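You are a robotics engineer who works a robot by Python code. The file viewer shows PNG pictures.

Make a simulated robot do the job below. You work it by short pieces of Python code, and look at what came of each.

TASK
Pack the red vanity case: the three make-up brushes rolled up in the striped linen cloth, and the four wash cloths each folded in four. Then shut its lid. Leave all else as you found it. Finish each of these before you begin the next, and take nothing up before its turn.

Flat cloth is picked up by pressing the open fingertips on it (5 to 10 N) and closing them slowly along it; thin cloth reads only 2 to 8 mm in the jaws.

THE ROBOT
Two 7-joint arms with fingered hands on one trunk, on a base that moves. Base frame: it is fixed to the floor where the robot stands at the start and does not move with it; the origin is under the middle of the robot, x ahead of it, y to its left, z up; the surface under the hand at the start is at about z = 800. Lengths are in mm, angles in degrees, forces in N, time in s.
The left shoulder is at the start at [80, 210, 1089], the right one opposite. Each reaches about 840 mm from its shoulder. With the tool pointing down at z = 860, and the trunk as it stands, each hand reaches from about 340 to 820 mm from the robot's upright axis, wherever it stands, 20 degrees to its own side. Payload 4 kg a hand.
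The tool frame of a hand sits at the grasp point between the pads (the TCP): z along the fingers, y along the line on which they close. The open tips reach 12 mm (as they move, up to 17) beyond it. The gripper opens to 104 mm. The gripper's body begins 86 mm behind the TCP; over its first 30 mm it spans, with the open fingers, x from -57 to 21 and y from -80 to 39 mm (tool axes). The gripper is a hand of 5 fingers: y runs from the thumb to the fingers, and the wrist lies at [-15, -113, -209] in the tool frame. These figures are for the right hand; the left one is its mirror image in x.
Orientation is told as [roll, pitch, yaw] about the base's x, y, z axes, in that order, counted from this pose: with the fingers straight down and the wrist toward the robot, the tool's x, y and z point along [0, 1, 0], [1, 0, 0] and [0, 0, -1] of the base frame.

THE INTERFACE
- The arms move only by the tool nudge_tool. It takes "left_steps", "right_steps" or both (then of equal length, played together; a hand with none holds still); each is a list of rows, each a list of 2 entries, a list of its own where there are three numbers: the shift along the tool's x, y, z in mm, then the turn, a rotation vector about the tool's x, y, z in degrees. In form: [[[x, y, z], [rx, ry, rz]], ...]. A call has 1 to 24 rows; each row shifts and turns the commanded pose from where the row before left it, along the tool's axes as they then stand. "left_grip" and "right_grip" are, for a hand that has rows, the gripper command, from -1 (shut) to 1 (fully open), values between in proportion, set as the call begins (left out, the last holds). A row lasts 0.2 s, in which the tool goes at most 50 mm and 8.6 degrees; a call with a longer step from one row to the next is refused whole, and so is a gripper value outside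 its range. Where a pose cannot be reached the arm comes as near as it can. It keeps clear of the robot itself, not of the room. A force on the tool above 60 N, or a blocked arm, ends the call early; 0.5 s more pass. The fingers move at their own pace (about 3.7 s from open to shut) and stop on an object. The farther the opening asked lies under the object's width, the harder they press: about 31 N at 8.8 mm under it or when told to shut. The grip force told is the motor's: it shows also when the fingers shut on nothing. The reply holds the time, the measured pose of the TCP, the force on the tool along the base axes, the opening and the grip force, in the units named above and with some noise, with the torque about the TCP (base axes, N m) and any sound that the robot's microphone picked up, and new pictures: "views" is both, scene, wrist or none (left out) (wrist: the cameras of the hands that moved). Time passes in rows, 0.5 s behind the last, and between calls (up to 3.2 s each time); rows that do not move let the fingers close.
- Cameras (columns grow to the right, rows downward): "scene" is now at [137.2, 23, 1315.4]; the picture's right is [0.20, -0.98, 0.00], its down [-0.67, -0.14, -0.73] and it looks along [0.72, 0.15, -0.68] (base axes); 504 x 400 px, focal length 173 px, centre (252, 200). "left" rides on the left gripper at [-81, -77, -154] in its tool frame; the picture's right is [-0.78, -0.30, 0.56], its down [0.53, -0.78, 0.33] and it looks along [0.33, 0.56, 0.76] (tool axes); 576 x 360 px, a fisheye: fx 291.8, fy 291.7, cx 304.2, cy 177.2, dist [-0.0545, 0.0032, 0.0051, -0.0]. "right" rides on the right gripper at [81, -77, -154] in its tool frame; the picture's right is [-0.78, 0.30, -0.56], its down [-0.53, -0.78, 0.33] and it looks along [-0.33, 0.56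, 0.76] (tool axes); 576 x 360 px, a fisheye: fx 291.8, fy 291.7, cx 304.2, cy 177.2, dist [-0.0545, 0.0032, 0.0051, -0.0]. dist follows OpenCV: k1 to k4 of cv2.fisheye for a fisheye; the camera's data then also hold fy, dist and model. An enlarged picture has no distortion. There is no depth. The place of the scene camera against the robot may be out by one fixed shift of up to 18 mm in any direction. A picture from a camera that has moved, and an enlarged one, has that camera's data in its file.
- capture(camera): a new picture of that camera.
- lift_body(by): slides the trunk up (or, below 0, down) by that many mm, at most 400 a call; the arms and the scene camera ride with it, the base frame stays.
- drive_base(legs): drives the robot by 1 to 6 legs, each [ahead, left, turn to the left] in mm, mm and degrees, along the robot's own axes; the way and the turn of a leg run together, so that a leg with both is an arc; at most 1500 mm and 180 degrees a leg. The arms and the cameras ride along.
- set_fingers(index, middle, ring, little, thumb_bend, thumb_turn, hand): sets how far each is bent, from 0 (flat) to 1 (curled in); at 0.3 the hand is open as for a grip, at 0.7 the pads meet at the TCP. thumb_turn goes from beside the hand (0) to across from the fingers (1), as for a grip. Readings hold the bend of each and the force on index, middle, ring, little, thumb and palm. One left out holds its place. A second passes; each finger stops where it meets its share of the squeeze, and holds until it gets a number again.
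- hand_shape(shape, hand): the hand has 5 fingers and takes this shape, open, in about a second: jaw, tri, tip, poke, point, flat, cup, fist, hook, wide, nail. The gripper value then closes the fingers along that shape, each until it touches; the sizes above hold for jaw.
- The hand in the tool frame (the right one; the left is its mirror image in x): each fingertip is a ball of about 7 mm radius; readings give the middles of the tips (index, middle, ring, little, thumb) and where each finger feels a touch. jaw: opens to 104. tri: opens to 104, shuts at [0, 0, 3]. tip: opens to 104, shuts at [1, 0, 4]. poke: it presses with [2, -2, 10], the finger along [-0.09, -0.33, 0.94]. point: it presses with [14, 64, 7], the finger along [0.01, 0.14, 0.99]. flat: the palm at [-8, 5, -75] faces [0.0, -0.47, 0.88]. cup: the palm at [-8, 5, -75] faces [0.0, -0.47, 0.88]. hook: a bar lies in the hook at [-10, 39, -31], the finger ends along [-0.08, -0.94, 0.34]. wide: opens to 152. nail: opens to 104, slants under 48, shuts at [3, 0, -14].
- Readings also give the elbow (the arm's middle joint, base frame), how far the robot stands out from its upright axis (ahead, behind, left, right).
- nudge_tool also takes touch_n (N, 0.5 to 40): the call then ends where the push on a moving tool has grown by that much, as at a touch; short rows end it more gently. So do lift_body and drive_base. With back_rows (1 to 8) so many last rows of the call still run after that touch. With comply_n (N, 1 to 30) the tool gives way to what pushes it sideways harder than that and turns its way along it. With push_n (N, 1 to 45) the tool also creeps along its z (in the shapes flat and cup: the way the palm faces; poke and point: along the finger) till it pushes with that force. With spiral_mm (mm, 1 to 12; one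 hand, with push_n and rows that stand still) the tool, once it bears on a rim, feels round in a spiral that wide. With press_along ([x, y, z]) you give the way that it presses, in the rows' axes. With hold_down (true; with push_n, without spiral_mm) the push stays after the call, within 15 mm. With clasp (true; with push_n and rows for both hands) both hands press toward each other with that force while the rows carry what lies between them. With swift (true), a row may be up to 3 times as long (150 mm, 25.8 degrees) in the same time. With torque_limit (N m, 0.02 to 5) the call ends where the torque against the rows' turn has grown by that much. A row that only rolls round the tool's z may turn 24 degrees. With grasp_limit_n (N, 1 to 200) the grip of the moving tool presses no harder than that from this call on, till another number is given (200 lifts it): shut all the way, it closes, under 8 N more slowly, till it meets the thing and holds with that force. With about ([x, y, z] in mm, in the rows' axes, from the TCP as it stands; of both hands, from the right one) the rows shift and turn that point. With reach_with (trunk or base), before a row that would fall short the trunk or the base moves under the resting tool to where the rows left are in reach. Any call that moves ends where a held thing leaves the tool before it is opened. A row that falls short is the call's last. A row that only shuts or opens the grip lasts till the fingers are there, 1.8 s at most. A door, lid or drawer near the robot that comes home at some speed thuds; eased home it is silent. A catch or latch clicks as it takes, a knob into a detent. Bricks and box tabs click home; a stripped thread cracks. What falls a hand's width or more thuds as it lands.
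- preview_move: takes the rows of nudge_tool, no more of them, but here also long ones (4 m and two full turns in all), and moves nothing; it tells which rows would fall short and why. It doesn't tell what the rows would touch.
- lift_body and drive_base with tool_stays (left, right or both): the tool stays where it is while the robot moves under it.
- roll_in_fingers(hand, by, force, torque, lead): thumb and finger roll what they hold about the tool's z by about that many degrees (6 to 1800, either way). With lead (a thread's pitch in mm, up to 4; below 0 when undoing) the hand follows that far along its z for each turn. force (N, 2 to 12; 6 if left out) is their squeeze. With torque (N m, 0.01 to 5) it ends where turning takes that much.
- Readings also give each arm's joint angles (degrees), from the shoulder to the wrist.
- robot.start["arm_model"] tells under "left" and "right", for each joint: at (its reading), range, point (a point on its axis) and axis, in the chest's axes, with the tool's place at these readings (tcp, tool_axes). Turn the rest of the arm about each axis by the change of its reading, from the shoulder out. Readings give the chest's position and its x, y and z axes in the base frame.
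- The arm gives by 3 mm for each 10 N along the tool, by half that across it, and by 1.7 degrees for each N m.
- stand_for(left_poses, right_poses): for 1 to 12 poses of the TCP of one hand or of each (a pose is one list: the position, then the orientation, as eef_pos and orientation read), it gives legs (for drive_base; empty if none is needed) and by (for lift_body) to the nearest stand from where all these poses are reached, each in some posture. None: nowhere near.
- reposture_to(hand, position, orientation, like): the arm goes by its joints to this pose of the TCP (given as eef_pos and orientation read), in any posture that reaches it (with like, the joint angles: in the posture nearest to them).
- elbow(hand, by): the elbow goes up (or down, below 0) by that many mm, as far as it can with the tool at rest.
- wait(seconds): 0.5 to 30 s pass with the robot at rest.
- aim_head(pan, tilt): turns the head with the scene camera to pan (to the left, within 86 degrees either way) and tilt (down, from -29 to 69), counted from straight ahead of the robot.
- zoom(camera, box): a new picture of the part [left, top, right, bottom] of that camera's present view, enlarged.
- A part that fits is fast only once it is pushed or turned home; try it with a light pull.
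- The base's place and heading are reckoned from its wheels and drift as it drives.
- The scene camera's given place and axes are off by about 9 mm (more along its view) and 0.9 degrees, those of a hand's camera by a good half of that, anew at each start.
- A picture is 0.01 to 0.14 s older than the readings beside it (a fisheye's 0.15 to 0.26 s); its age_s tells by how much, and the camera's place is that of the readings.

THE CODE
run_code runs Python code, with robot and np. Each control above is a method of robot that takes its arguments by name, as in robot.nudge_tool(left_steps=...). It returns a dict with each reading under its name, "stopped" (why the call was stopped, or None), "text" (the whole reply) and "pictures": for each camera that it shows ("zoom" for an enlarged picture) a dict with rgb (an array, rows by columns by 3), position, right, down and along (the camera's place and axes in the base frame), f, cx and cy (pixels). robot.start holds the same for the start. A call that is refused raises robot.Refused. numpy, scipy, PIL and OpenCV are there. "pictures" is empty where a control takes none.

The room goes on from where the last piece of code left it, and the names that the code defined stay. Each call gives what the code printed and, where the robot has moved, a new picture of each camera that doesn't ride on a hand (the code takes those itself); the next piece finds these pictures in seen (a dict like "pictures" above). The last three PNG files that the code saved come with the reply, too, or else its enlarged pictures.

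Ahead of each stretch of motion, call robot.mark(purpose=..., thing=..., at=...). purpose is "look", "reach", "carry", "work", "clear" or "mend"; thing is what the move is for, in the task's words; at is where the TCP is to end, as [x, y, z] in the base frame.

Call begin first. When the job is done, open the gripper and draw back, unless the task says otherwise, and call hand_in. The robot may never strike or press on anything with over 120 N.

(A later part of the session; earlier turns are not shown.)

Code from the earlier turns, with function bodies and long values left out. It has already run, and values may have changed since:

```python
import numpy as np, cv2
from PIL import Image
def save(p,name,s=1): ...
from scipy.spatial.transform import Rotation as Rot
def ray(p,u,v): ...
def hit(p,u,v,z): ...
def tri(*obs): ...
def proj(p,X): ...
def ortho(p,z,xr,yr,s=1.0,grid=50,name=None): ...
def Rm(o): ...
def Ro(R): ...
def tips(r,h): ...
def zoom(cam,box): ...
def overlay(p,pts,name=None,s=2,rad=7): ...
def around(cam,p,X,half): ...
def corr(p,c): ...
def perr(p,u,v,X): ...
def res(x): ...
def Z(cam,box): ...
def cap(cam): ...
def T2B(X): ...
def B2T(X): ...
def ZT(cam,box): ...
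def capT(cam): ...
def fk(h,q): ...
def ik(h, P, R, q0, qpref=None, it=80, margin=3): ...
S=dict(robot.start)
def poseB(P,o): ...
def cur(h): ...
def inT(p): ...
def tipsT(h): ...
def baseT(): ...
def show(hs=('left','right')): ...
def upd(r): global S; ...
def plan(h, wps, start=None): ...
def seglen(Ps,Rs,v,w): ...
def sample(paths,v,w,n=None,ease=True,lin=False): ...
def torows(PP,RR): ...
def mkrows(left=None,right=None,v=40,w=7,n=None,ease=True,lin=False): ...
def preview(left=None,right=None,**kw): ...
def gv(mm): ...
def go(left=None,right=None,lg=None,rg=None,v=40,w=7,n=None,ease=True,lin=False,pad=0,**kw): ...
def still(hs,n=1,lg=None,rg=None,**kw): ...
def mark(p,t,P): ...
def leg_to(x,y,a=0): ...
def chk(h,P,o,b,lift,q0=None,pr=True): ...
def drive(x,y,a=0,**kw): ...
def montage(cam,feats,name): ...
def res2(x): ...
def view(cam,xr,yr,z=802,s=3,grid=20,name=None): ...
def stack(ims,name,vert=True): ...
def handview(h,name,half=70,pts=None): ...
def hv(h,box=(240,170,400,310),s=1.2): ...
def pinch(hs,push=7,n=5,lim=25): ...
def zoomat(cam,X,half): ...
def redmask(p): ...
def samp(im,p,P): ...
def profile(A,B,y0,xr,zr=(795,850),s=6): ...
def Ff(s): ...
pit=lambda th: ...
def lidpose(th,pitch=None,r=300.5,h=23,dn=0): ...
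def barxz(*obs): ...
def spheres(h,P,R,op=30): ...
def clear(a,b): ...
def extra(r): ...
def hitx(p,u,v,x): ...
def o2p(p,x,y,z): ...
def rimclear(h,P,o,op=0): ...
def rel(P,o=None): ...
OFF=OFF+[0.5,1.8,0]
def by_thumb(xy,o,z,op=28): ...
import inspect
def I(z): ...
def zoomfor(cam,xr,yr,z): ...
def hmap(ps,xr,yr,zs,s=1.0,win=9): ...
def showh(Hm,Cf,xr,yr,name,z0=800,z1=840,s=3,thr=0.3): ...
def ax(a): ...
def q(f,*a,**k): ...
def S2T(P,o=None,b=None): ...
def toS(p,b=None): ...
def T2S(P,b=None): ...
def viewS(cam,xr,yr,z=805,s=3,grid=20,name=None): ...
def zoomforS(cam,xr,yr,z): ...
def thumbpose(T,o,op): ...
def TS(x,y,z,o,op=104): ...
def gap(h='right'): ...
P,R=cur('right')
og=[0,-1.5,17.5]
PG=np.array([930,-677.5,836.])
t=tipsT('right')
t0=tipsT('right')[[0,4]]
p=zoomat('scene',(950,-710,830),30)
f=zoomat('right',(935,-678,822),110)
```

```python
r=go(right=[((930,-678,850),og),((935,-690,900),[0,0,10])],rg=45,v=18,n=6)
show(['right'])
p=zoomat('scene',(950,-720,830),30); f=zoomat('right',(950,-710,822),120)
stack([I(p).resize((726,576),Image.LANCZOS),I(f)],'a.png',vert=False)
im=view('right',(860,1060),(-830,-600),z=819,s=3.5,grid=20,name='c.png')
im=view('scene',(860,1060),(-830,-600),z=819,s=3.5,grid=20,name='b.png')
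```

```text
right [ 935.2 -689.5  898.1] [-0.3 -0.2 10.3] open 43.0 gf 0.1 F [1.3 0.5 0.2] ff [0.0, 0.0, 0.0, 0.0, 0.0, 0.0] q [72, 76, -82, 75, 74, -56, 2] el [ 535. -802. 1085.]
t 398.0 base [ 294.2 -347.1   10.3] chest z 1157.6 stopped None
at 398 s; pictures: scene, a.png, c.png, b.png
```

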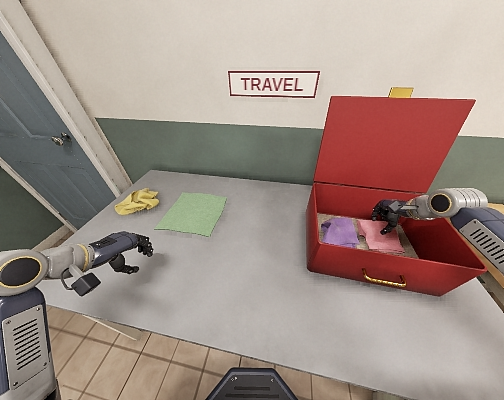

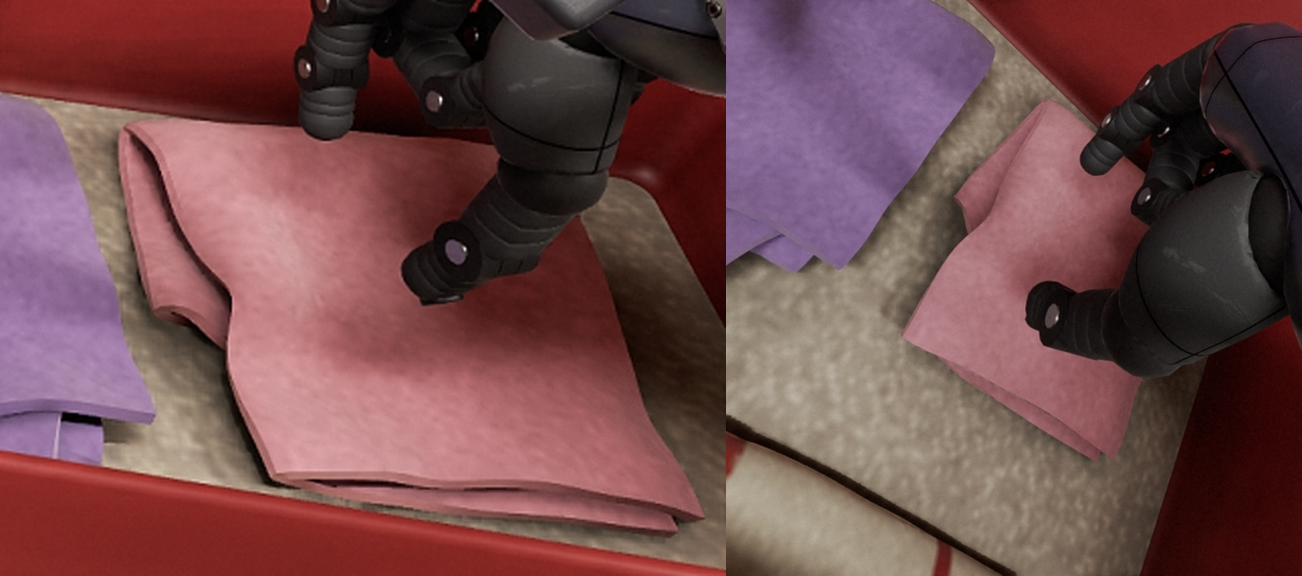

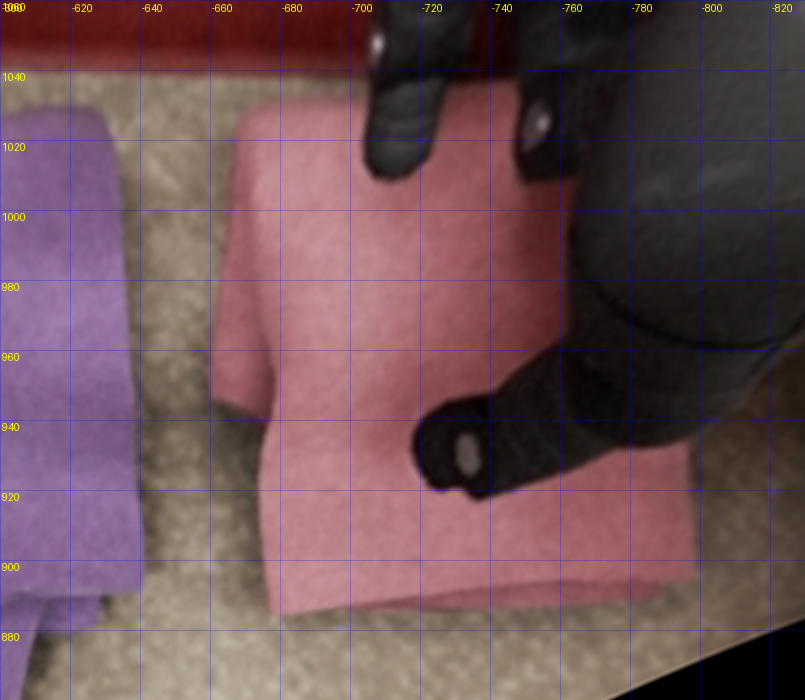

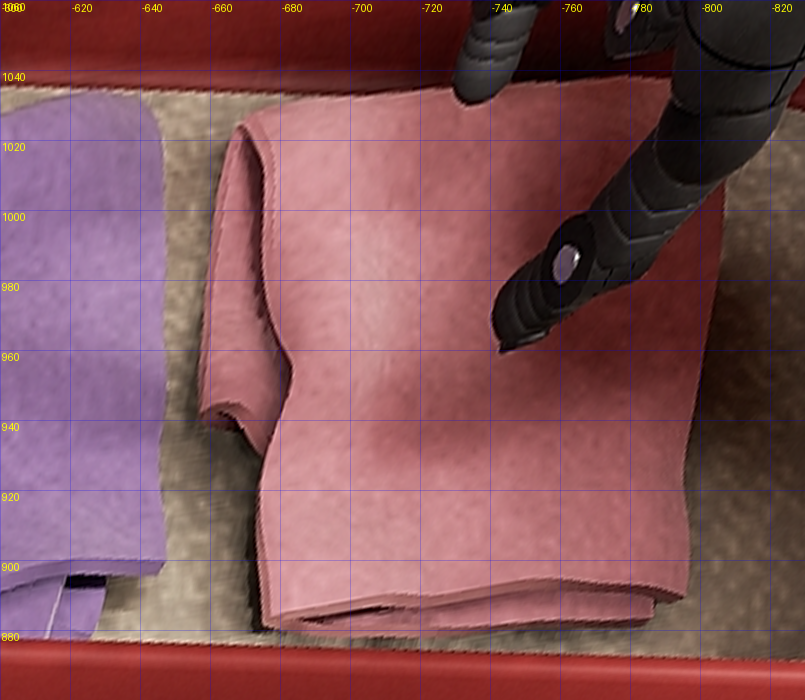

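```python
print(robot.start['arm_model']['right']['range'])
oh=[0,-1.5,-87]; PH=np.array([908,-735,831.])
print(q(preview,right=[((915,-725,880),[0,-1,-45]),(PH+[0,0,20],oh),(PH-[0,0,10],oh),(PH+[35,0,45],oh),(PH+[62,0,15],oh)])[:300])
print(rimclear('right',PH-[0,0,10],oh,46),rimclear('right',PH+[62,0,10],oh,46))
```

```text
[[-107.0, 107.0], [-66.0, 124.0], [-147.0, 147.0], [2.0, 147.0], [-164.0, 164.0], [-115.0, 115.0], [-172.0, 172.0]]
every row is in reach
right fingertips at the last pose, as now bent (base frame): [[1118.0, -527.0, 843.0], [1100.0, -497.0, 893.0], [1084.0, -498.0, 902.0], [1073.0, -500.0, 908.0], [1102.0, -470.0, 843.0]]
{'front': 73, 'back': 45, 'left': 110, 'right': 48} {'front': 137, 'back': 3, 'left': 118, 'right': 48}
at 398 s; pictures: scene
```

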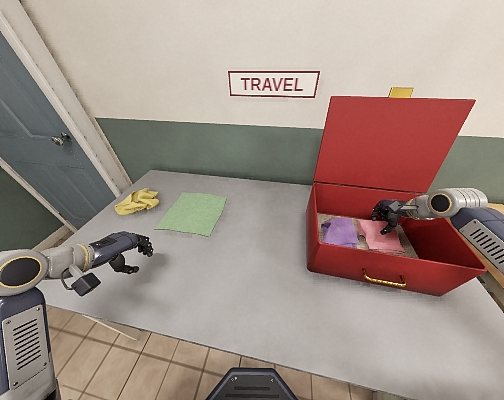

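```python
oh=[0,-1.5,-76]; PH=np.array([906,-735,831.])
mark('mend','pink wash cloth',PH)
r=upd(robot.hand_shape(shape='jaw',hand='right'))
r=go(right=[((918,-715,885),[0,-1,-35]),(PH+[1,0,25],[0,-1.5,-70]),(PH,oh)],rg=50,v=15,w=8,n=13)
show(['right']); print(tipsT('right').round(1))
f0=zoomat('right',(915,-735,822),120)
if not r['stopped']:
    still(['right'],n=2,push_n=7); print(S['right_opening'],cur('right')[0].round(1))
    r=still(['right'],n=8,rg=0,push_n=7,grasp_limit_n=22); show(['right']); print(gap())
p=zoomat('scene',(930,-735,830),30); f=zoomat('right',(915,-735,822),120)
stack([I(f0),I(f)],'a.png',vert=False); I(p).resize((1008,800),Image.LANCZOS).save('b.png')
```

```text
right [ 906.2 -735.5  832.3] [ -0.1  -1.1 -75.9] open 49.0 gf 0.0 F [ 1.5 -1.3 -0.4] ff [0.0, 0.1, 0.0, 0.1, 0.1, 0.0] q [57, 70, -86, 69, 32, -92, 99] el [ 591. -755. 1054.]
t 402.8 base [ 294.2 -347.1   10.3] chest z 1158.3 stopped None
[[ 920.3 -765.3  829.1]
 [ 903.  -768.6  828.6]
 [ 887.1 -774.2  832.6]
 [ 874.1 -779.2  845.3]
 [ 898.5 -704.8  828.2]]
49.0 [ 906.  -735.4  826.6]
right [ 904.9 -735.9  825.9] [  0.   -1.3 -76. ] open 0.0 gf 22.1 F [-1.1 -0.6  5.4] ff [0.1, 0.0, 0.0, 0.1, 0.0, 0.1] q [57, 69, -87, 69, 31, -91, 99] el [ 591. -754. 1049.]
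t 407.5 base [ 294.2 -347.1   10.3] chest z 1158.3 stopped None
[16.3, 18.9]
at 408 s; pictures: scene, a.png, b.png
```

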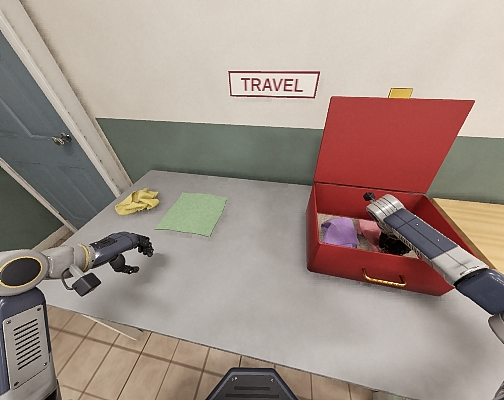

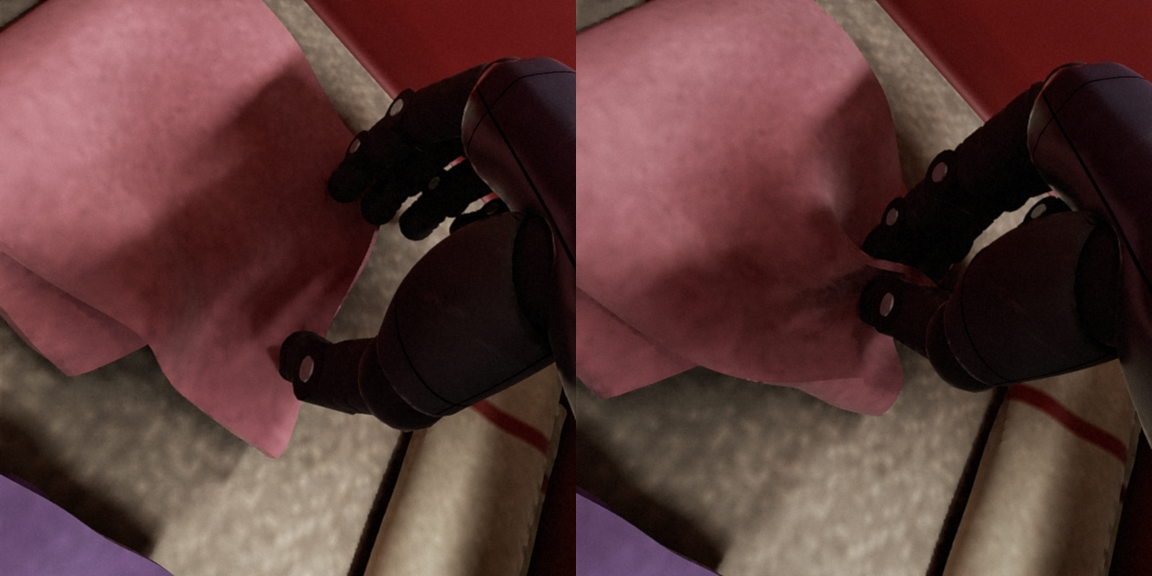

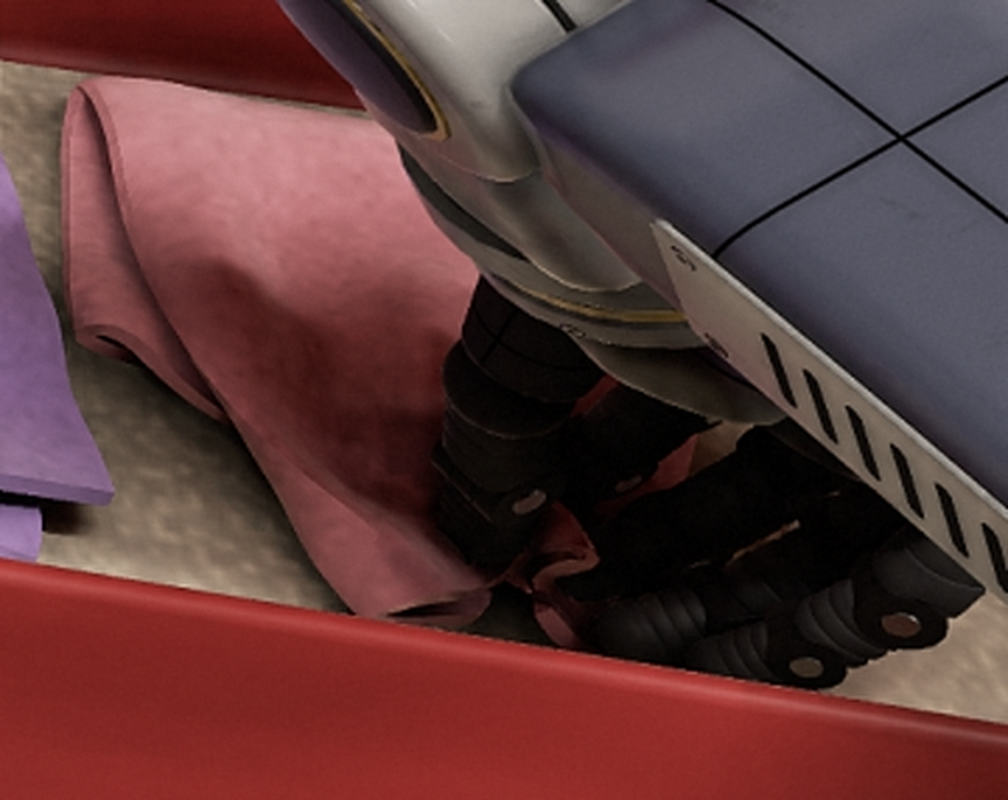

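```python
r=go(right=[((910,-735,850),oh),((928,-734,876),oh),((952,-732,888),oh)],v=12,n=7)
show(['right']); print(gap())
p=zoomat('scene',(950,-735,850),32); f=zoomat('right',(955,-730,835),140)
I(f).resize((900,900),Image.LANCZOS).save('a.png'); I(p).resize((1008,800),Image.LANCZOS).save('b.png')
```

```text
right [ 953.4 -731.   883.7] [ -0.1  -1.2 -76. ] open 0.0 gf 21.9 F [-0.6 -0.6 -0.1] ff [0.0, 0.1, 0.1, 0.0, 0.0, 0.0] q [49, 76, -81, 58, 36, -93, 93] el [ 631. -731. 1085.]
t 409.4 base [ 294.2 -347.1   10.3] chest z 1159.2 stopped None
[16.3, 19.9]
at 409 s; pictures: scene, a.png, b.png
```

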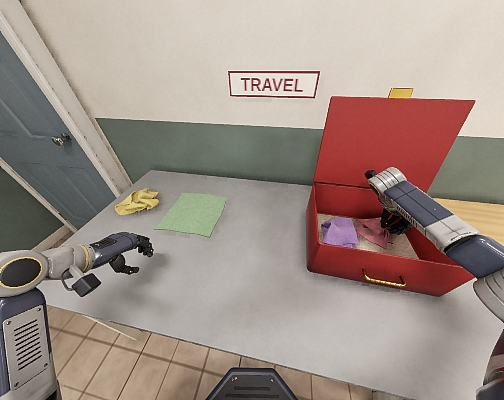

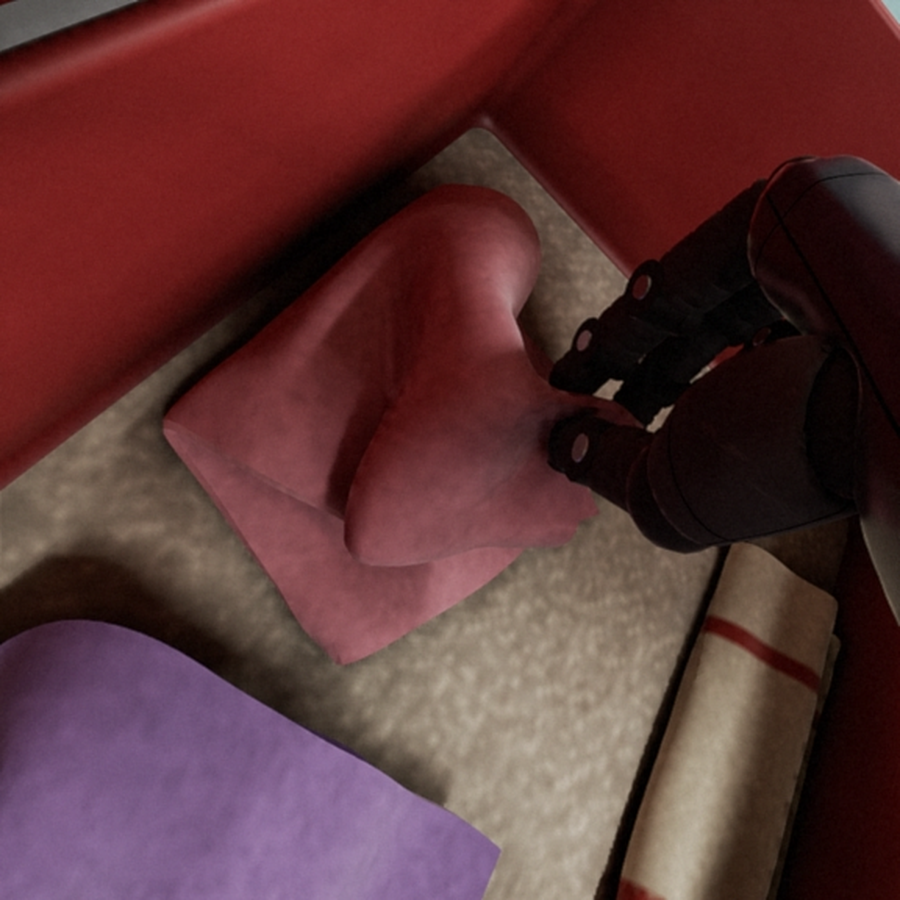

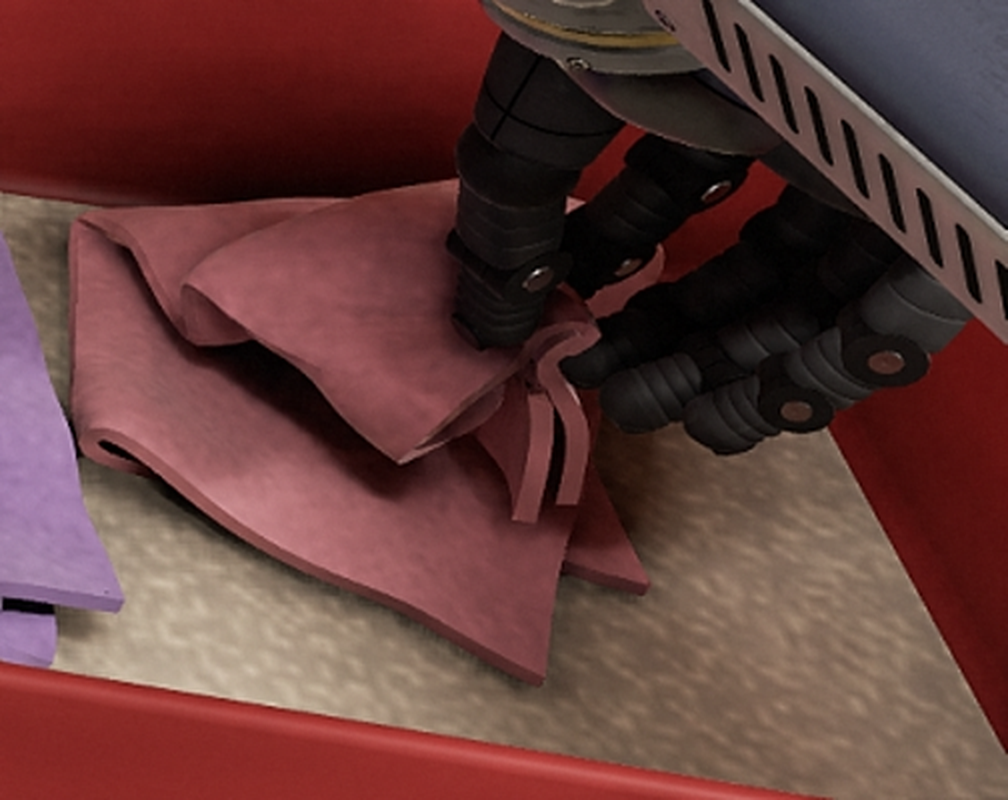

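```python
s2=1008/p['rgb'].shape[1]; s3=900/f['rgb'].shape[1]
print('C',hit(p,543/s2,678/s2,812),'D',hit(p,648/s2,585/s2,811),'lower tube end',tri((p,88/s2,440/s2),(f,342/s3,662/s3)))
print('closed corner',tri((p,75/s2,218/s2),(f,166/s3,422/s3)))
print('top tube end',tri((p,403/s2,461/s2),(f,572/s3,541/s3)))
print('top knee',tri((p,183/s2,295/s2),(f,350/s3,550/s3)))
im=view('scene',(860,1060),(-830,-630),z=812,s=4,grid=20,name='c.png')
```

```text
C [ 899.4 -742.   812. ] D [ 932.7 -777.4  811. ] lower tube end (array([ 951.4, -652.5,  815.7]), [0.8, 0.8])
closed corner (array([1034.9, -671.7,  811.5]), [0.1, 0.1])
top tube end (array([ 925.7, -705.9,  852.7]), [2.9, 2.9])
top knee (array([ 976.3, -669.8,  846.5]), [0.6, 0.6])
at 409 s; pictures: c.png
```

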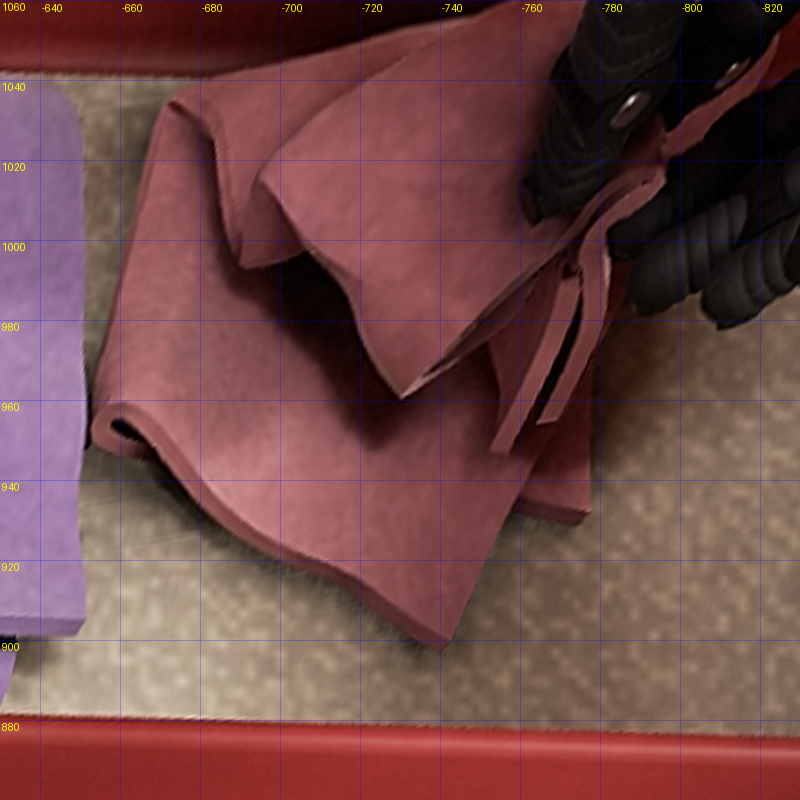

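```python
up=[((950,-731,960),oh),((935,-728,1080),[0,-6,-65]),((905,-700,1215),[0,-18,-40])]
over=[((800,-450,1225),[0,-18,-15]),((720,-200,1170),[0,-12,5]),S2T((455,190,1075),[0,-5,0])]
print(q(preview,right=up+over)[:400])
```

```text
every row is in reach
right fingertips at the last pose, as now bent (base frame): [[710.0, 93.0, 1067.0], [715.0, 73.0, 1067.0], [719.0, 58.0, 1071.0], [726.0, 44.0, 1084.0], [697.0, 80.0, 1067.0]]
at 409 s; pictures: scene
```

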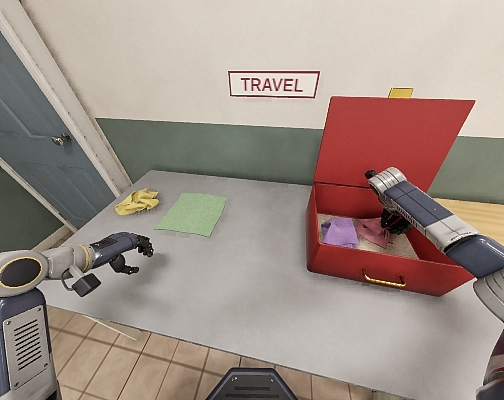

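```python
mark('mend','pink wash cloth',S2T((455,-50,830)))
r=go(right=up+over,v=45,w=8)
show(['right']); print(gap())
PH=cur('right')[0]
p=zoomat('scene',PH-[0,0,120],55); f=zoomat('right',PH-[0,0,110],130); e=capT('left')
stack([I(p).resize((726,576),Image.LANCZOS),I(f)],'a.png',vert=False); Image.fromarray(e['rgb']).resize((1152,720),Image.LANCZOS).save('b.png')
```

```text
right [ 708.5  -77.5 1071.7] [-0.3 -5.1 10.2] open 0.0 gf 22.2 F [-0.1  0.   0.1] ff [0.1, 0.0, 0.1, 0.0, 0.0, 0.0] q [-80, 76, 39, 71, -72, -92, 22] el [ 401. -248. 1070.]
t 419.3 base [ 294.2 -347.1   10.3] chest z 1157.9 stopped None
[17.4, 17.0]
at 420 s; pictures: scene, a.png, b.png
```

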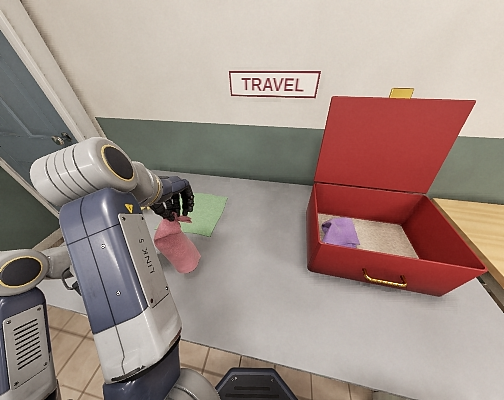

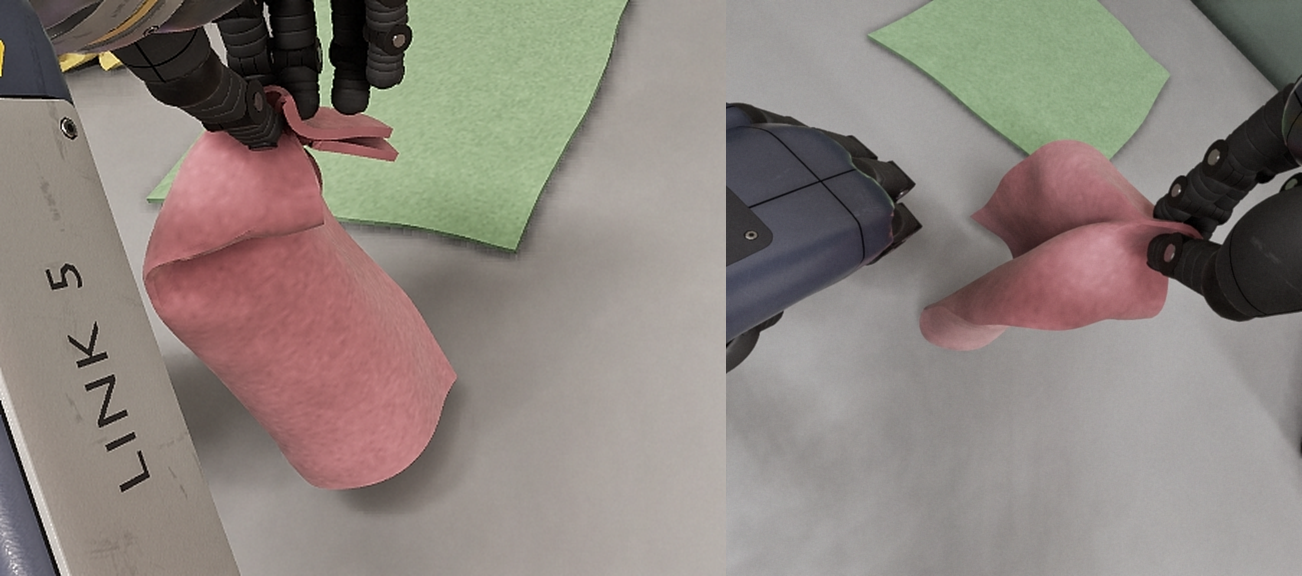

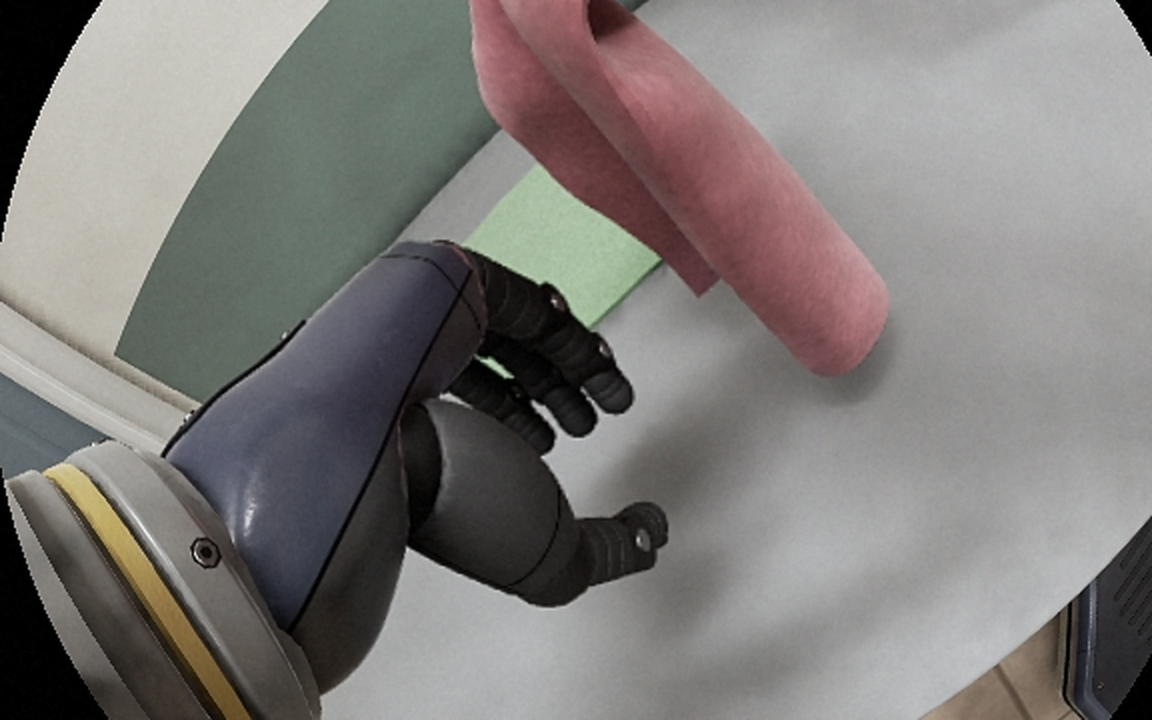

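```python
sc=726/p['rgb'].shape[1]
c1,_=tri((e,700/2,296/2),(f,971-726,216)); print('left corner',T2S(c1).round(),_)
c2,_=tri((e,845/2,370/2),(p,350/sc,486/sc)); print('tube bottom',T2S(c2).round(),_)
for z in (830,850,870): print('right corner if z',z,T2S(hit(p,457/sc,378/sc,z)).round())
b=baseT()
for P,o in [((455,190,1072),[0,-5,0]),((455,190,1072),[0,0,30]),((470,150,1060),[0,0,0]),((470,120,1040),[0,0,0]),((470,50,960),[0,0,0]),((470,-50,830),[0,0,0])]:
    Q,oo=S2T(P,o); print(P,q(chk,'right',Q,oo,b,70)[:120])
```

```text
left corner [495. 252. 863.] [6.9, 6.9]
tube bottom [430. 225. 820.] [1.3, 1.3]
right corner if z 830 [485. 181. 830.]
right corner if z 850 [474. 174. 850.]
right corner if z 870 [462. 167. 870.]
(455, 190, 1072) r [ 708.  -79. 1072.] [ 0. -5. 10.] OK [ -25   90  -66   69   37 -109   77] el [ 662. -381. 1153.] wr [ 578. -117. 1271.
(455, 190, 1072) r [ 708.  -79. 1072.] [ 0.  0. 40.] OK [-16  89 -62  74  50 -94  49] el [ 685. -426. 1145.] wr [ 628. -164. 1281.]
(470, 150, 1060) r [ 730. -115. 1060.] [ 0.  0. 10.] OK [ -18   88  -64   73   41 -108   74] el [ 681. -417. 1143.] wr [ 618. -151. 1269.
(470, 120, 1040) r [ 735. -145. 1040.] [ 0.  0. 10.] OK [ -12   85  -64   81   41 -109   75] el [ 690. -445. 1123.] wr [ 623. -180. 1249.
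(470, 50, 960) r [ 748. -214.  960.] [ 0.  0. 10.] OK [   2   70  -69   96   33 -105   74] el [ 688. -521. 1052.] wr [ 636. -249. 1169.
(470, -50, 830) r [ 766. -312.  830.] [ 0.  0. 10.] OK [ 30  47 -85 105  15 -88  64] el [ 609. -633.  955.] wr [ 654. -348. 1039.]
at 420 s; pictures: none, as the robot has not moved
```

```python
D=[((460,178,1048),[0,-4,0]),((465,130,1030),[0,-3,0]),((468,70,985),[0,-2,0]),((468,0,915),[0,-1,0]),((468,-45,862),[0,-1,0]),((468,-62,832),[0,-1,0])]
path=[S2T(P,o) for P,o in D]
print(q(preview,right=path)[:300])
r=go(right=path,v=22,w=6)
show(['right']); print(gap())
im=viewS('scene',(340,600),(-130,280),z=810,s=2.4,name='c.png')
stack([Image.fromarray(capT('left')['rgb']),Image.fromarray(capT('right')['rgb'])],'a.png',vert=False)
```

```text
every row is in reach
right fingertips at the last pose, as now bent (base frame): [[821.0, -135.0, 827.0], [823.0, -150.0, 828.0], [830.0, -169.0, 832.0], [838.0, -183.0, 844.0], [807.0, -145.0, 828.0]]
right [ 765.3 -324.9  832.5] [ 0.1 -1.2 10.1] open 0.0 gf 22.4 F [0.6 0.5 0.7] ff [0.1, 0.0, 0.0, 0.0, 0.1, 0.1] q [-84, 32, 74, 109, -32, -76, -3] el [ 386. -382.  902.]
t 427.6 base [ 294.2 -347.1   10.3] chest z 1158.6 stopped None
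[17.2, 16.1]
at 428 s; pictures: scene, c.png, a.png
```

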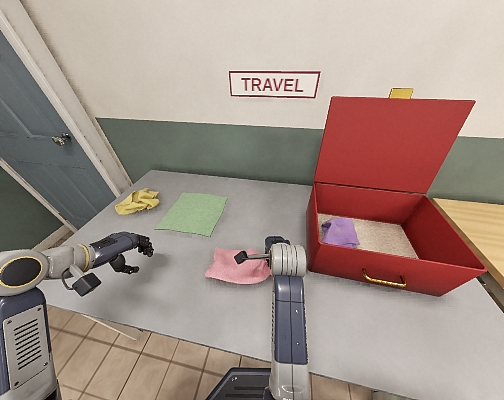

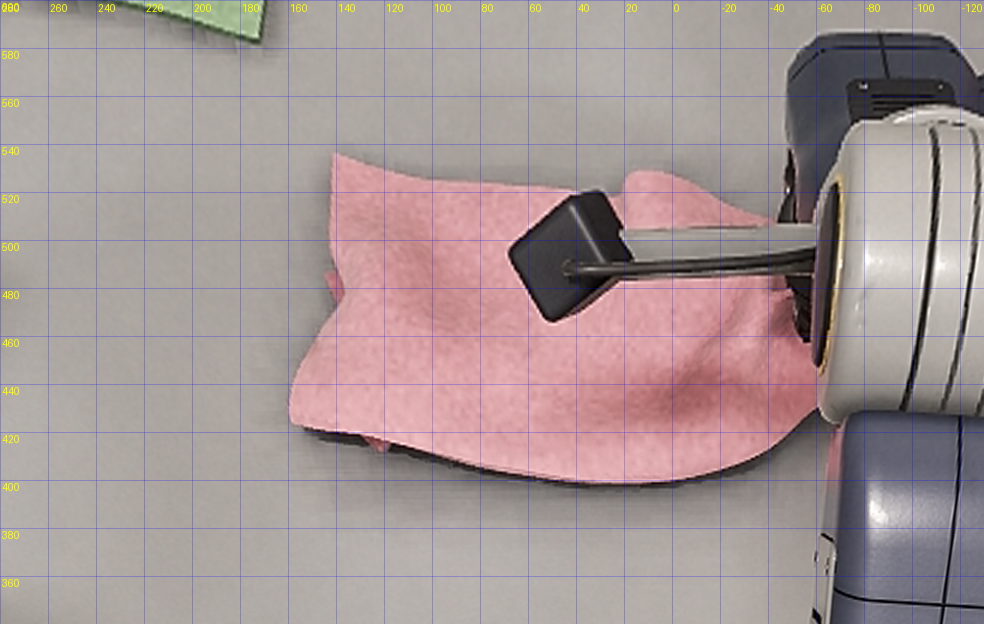

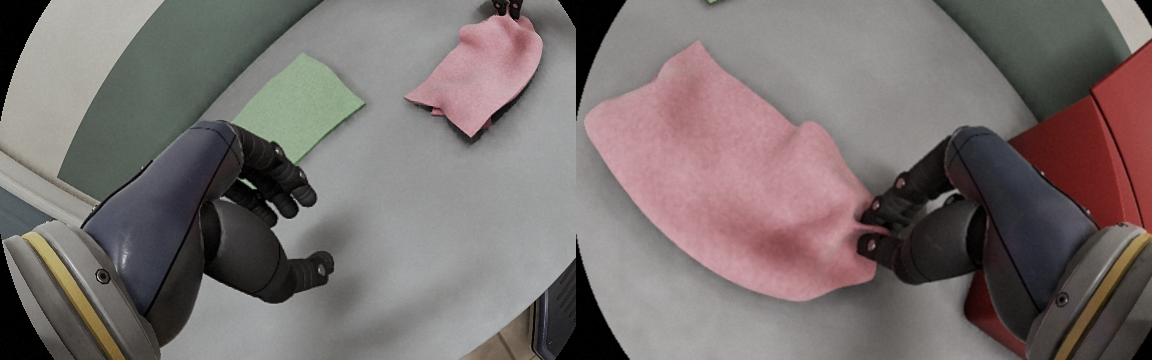

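```python
e=zoomat('left',S2T((490,120,812)),42); f=zoomat('right',S2T((490,110,812)),85)
stack([I(e),I(f)],'a.png',vert=False)
xr,yr=(420,550),(30,170)
ps=[zoomforS('left',xr,yr,(800,835)),zoomforS('right',xr,yr,(800,835)),zoomforS('scene',xr,yr,(800,835))]
Hm,Cf=hmap(ps,xr,yr,np.arange(800,850,1.0),win=12)
_=showh(Hm,Cf,xr,yr,'c.png',z0=800,z1=840,s=5,thr=0.15)
for y in (130,115,100,85,70):
    print(y,[(x,int(Hm[xr[1]-x,yr[1]-y])) for x in range(440,530,10) if Cf[xr[1]-x,yr[1]-y]>0.15])
```

```text
130 [(440, 828), (470, 814), (480, 812), (490, 812), (500, 811), (510, 808), (520, 807)]
115 [(440, 829), (450, 829), (460, 828), (470, 846), (480, 825), (490, 818), (500, 808), (510, 808), (520, 805)]
100 [(440, 828), (450, 826), (460, 825), (470, 819), (480, 819), (490, 819), (500, 802), (510, 807), (520, 804)]
85 [(440, 825), (450, 822), (460, 820), (470, 812), (480, 810), (490, 809), (500, 809), (510, 809), (520, 806)]
70 [(440, 818), (450, 810), (460, 811), (470, 811), (480, 809), (490, 808), (500, 809), (510, 809), (520, 805)]
at 428 s; pictures: a.png, c.png
```

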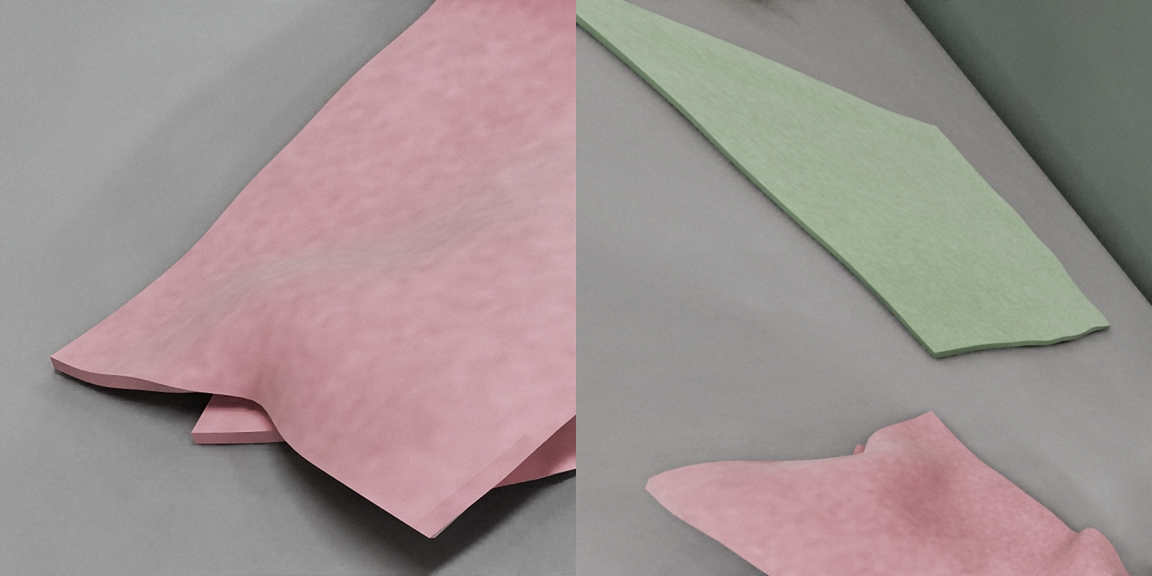

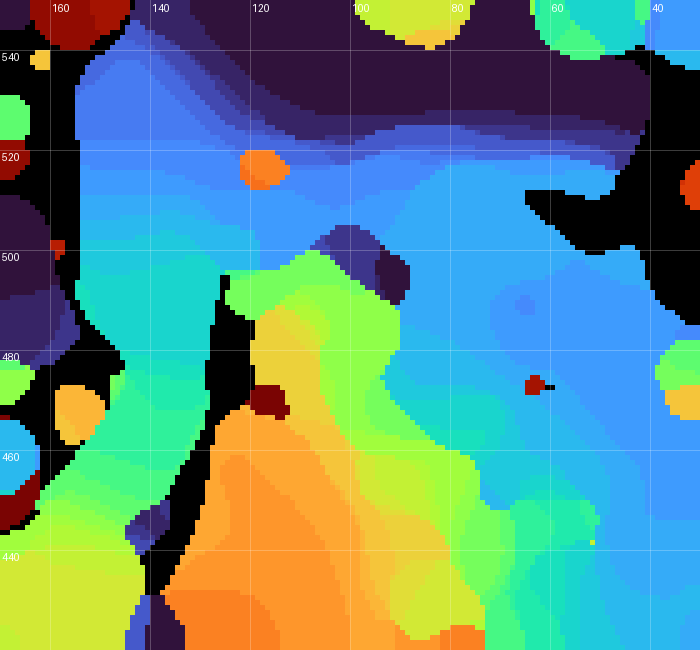

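```python
mark('clear','pink wash cloth',S2T((420,-90,980)))
r=go(right=[S2T((468,-62,838),[0,-1,0]),S2T((464,-66,870),[0,-2,0]),S2T((430,-90,985),[0,-8,8])],rg=32,v=20,n=10)
show(['right'])
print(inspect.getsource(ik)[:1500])
im=viewS('scene',(340,600),(-130,280),z=808,s=2.4,name='c.png')
```

```text
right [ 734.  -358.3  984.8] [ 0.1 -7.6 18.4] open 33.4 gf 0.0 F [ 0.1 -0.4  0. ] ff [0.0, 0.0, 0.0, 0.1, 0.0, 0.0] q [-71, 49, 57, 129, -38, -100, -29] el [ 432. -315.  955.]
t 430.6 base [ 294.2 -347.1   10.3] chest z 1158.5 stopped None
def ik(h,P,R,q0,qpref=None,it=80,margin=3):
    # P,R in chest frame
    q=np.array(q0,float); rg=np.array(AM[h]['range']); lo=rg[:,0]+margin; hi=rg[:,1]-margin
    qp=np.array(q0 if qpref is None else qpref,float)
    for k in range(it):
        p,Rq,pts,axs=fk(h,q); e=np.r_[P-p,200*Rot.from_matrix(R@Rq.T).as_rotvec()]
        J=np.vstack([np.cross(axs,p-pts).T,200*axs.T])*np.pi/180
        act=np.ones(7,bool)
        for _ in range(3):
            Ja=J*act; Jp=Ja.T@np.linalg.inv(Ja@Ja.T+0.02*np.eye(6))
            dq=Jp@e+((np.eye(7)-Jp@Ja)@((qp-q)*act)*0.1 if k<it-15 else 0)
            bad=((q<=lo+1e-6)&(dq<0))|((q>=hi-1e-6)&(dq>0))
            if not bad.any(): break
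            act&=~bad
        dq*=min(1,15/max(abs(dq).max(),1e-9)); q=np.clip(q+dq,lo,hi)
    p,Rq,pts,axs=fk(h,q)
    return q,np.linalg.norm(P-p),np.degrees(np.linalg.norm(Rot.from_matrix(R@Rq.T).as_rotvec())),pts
at 431 s; pictures: scene, c.png
```

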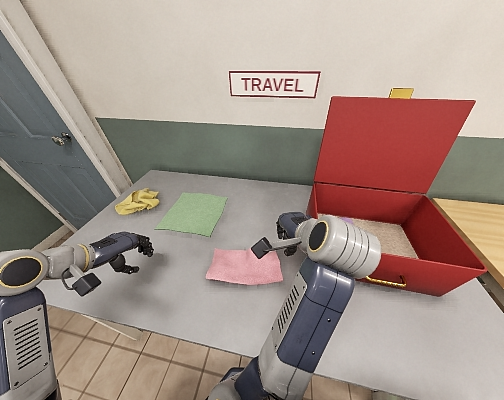

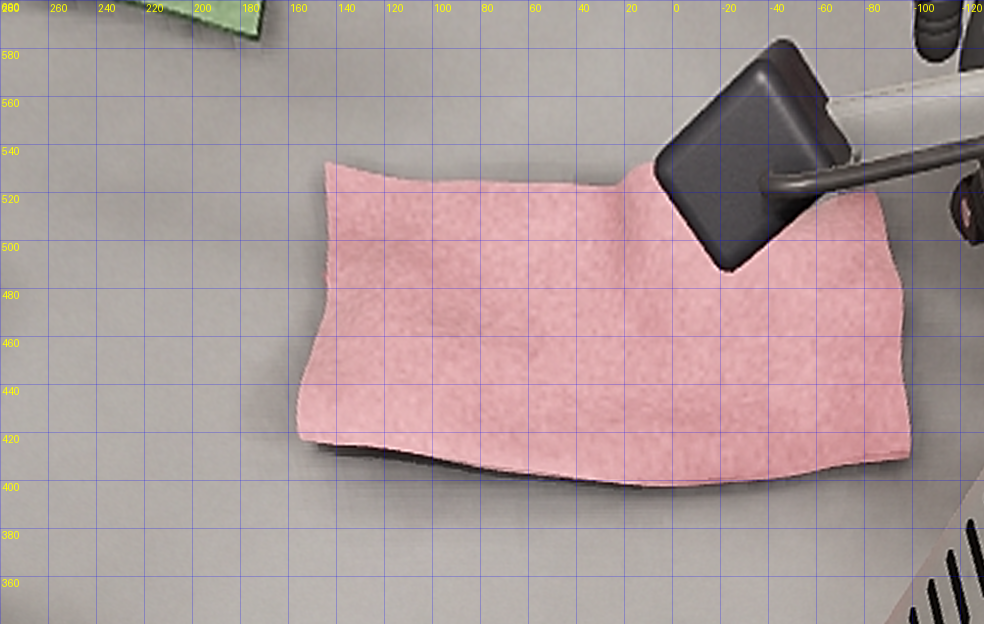

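```python
e=zoomat('left',S2T((470,110,812)),48); f=zoomat('right',S2T((470,30,812)),120)
stack([I(e),I(f)],'a.png',vert=False)
xr,yr=(390,550),(-110,170)
ps=[zoomforS('left',xr,yr,(800,835)),zoomforS('right',xr,yr,(800,835)),zoomforS('scene',xr,yr,(800,835))]
Hm,Cf=hmap(ps,xr,yr,np.arange(800,850,1.0),win=12)
_=showh(Hm,Cf,xr,yr,'c.png',z0=800,z1=840,s=3.5,thr=0.12)
for y in (130,100,70,40,10,-20,-50,-75):
    print(y,[(x,int(Hm[xr[1]-x,yr[1]-y])) for x in range(420,530,12) if Cf[xr[1]-x,yr[1]-y]>0.12])
```

```text
130 [(420, 829), (432, 828), (480, 811), (492, 808), (504, 806), (516, 805), (528, 805)]
100 [(420, 827), (432, 826), (444, 825), (456, 822), (468, 846), (480, 817), (492, 810), (504, 849), (516, 807), (528, 801)]
70 [(432, 815), (444, 816), (468, 810), (480, 808), (492, 809), (504, 809), (516, 809), (528, 805)]
40 [(420, 810), (432, 809), (444, 808), (456, 808), (468, 807), (480, 808), (492, 808), (504, 809), (516, 809), (528, 804)]
10 [(420, 811), (432, 808), (444, 808), (456, 810), (468, 808), (480, 824), (492, 823), (504, 828), (516, 827), (528, 825)]
-20 [(420, 830), (432, 810), (444, 811), (456, 819), (468, 824), (480, 828), (504, 821), (528, 837)]
-50 [(420, 831), (432, 843), (444, 832), (456, 847), (468, 825), (480, 833), (492, 831), (504, 815), (516, 813), (528, 837)]
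-75 [(420, 832), (432, 827), (444, 838), (456, 849), (468, 823), (480, 822), (492, 817), (504, 810)]
at 431 s; pictures: a.png, c.png
```

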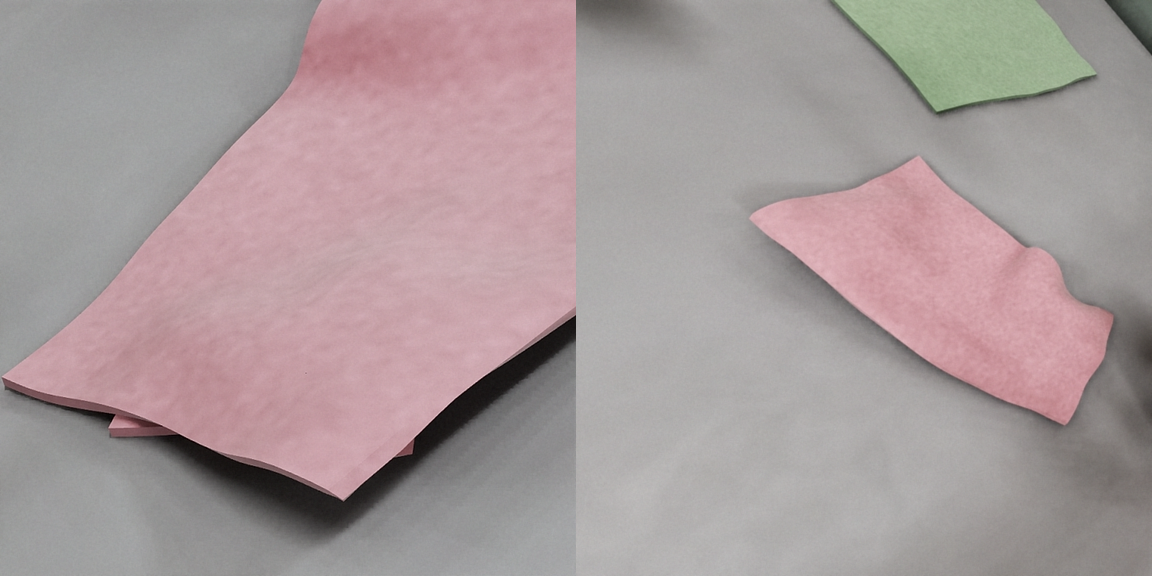

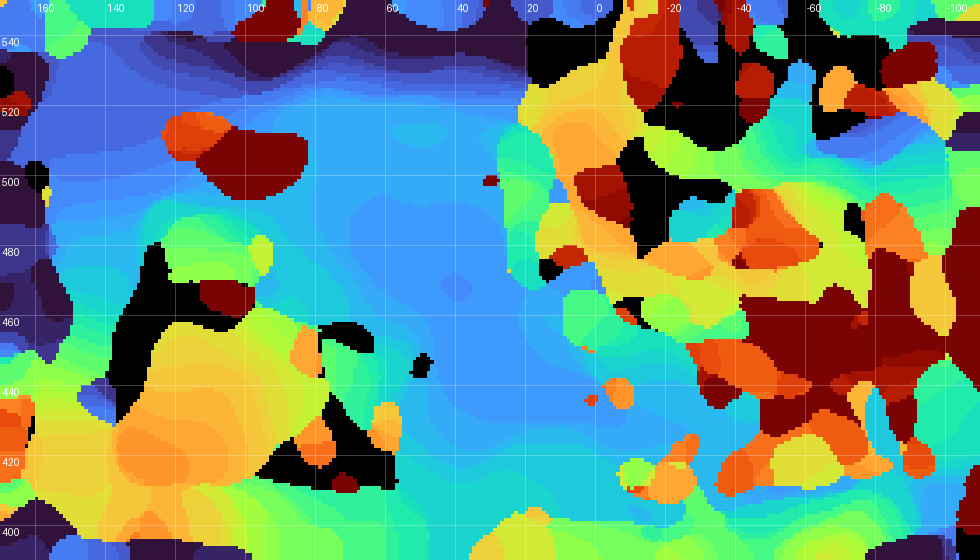

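```python
b=baseT(); Rb=Rot.from_euler('z',b[2],degrees=True).as_matrix(); C0=np.array([b[0],b[1],S['chest position'][2]])
q0=np.array(S['right_joint angles'],float)
Qn,on=S2T((410,-110,990),[0,-8,15])
qn,ep,er,W=chk('right',Qn,on,b,70)
for t in np.linspace(0,1,9):
    qq=q0+(qn-q0)*t; pp,Rq,pts,axs=fk('right',qq); print(qq.round(),(Rb@(pp+[3,0,0])+C0).round(),(Rb@pts[3]+C0).round(),Ro(Rb@Rq).round())
```

```text
r [ 717. -382.  990.] [ 0. -8. 25.] OK [ 45  62 -69 133  41 -98  50] el [ 614. -704. 1013.] wr [ 593. -456. 1181.]
[ -71.   49.   57.  129.  -38. -100.  -29.] [ 730. -364.  986.] [ 425. -321.  955.] [ 0. -8. 18.]
[-57.  51.  42. 129. -29. -99. -19.] [ 770. -354. 1071.] [ 484. -331.  958.] [  8. -23.  14.]
[-42.  52.  26. 130. -19. -99.  -9.] [ 785. -348. 1149.] [ 540. -356.  962.] [ 13. -36.  11.]
[-28.  54.  10. 130.  -9. -99.   1.] [ 782. -340. 1204.] [ 589. -396.  967.] [ 13. -46.  13.]
[-13.  56.  -6. 131.   1. -99.  10.] [ 769. -326. 1224.] [ 626. -449.  974.] [  9. -50.  21.]
[  1.  57. -21. 131.  11. -99.  20.] [ 759. -313. 1206.] [ 649. -510.  981.] [  2. -47.  29.]
[ 16.  59. -37. 132.  21. -99.  30.] [ 752. -313. 1152.] [ 655. -577.  991.] [ -2. -39.  33.]
[ 30.  61. -53. 132.  31. -98.  40.] [ 742. -336. 1075.] [ 643. -643. 1001.] [ -2. -25.  32.]
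[ 45.  62. -69. 133.  41. -98.  50.] [ 717. -382.  989.] [ 614. -704. 1012.] [ 0. -8. 25.]
at 431 s; pictures: none, as the robot has not moved
```

```python
def repost(h,P,o,like):
    Pb=T2B(np.asarray(P,float)-OFF); Rw=Rot.from_euler('z',12.9,degrees=True).as_matrix()
    d=np.array(S[h+'_orientation'] if h+'_orientation' in S else [0,0,0]); cy=Ro(cur(h)[1]); dy=d[2]-cy[2]
    return upd(robot.reposture_to(hand=h,position=[float(x) for x in Pb],orientation=[float(o[0]),float(o[1]),float(o[2]+dy)],like=[float(x) for x in like]))
print([k for k in S if 'right' in k][:20]); print(S.get('right_orientation'),Ro(cur('right')[1]))
```

```text
['right_eef_pos', 'right_orientation', 'right_ft_force', 'right_torque', 'right_opening', 'right_gripper_force', 'right_shape', 'right_bend', 'right_finger forces', 'right_fingertips', 'right_joint angles', 'right_elbow', 'right_mean force', "right joints allow a turn about the tool's z of", 'right_touch', 'stopped in row 6 (right hand)', 'stopped in row 4 (right hand)', 'stopped in row 5 (right hand)']
[0.1, -7.6, 31.3] [ 0.1 -7.6 18.4]
at 431 s; pictures: none, as the robot has not moved
```

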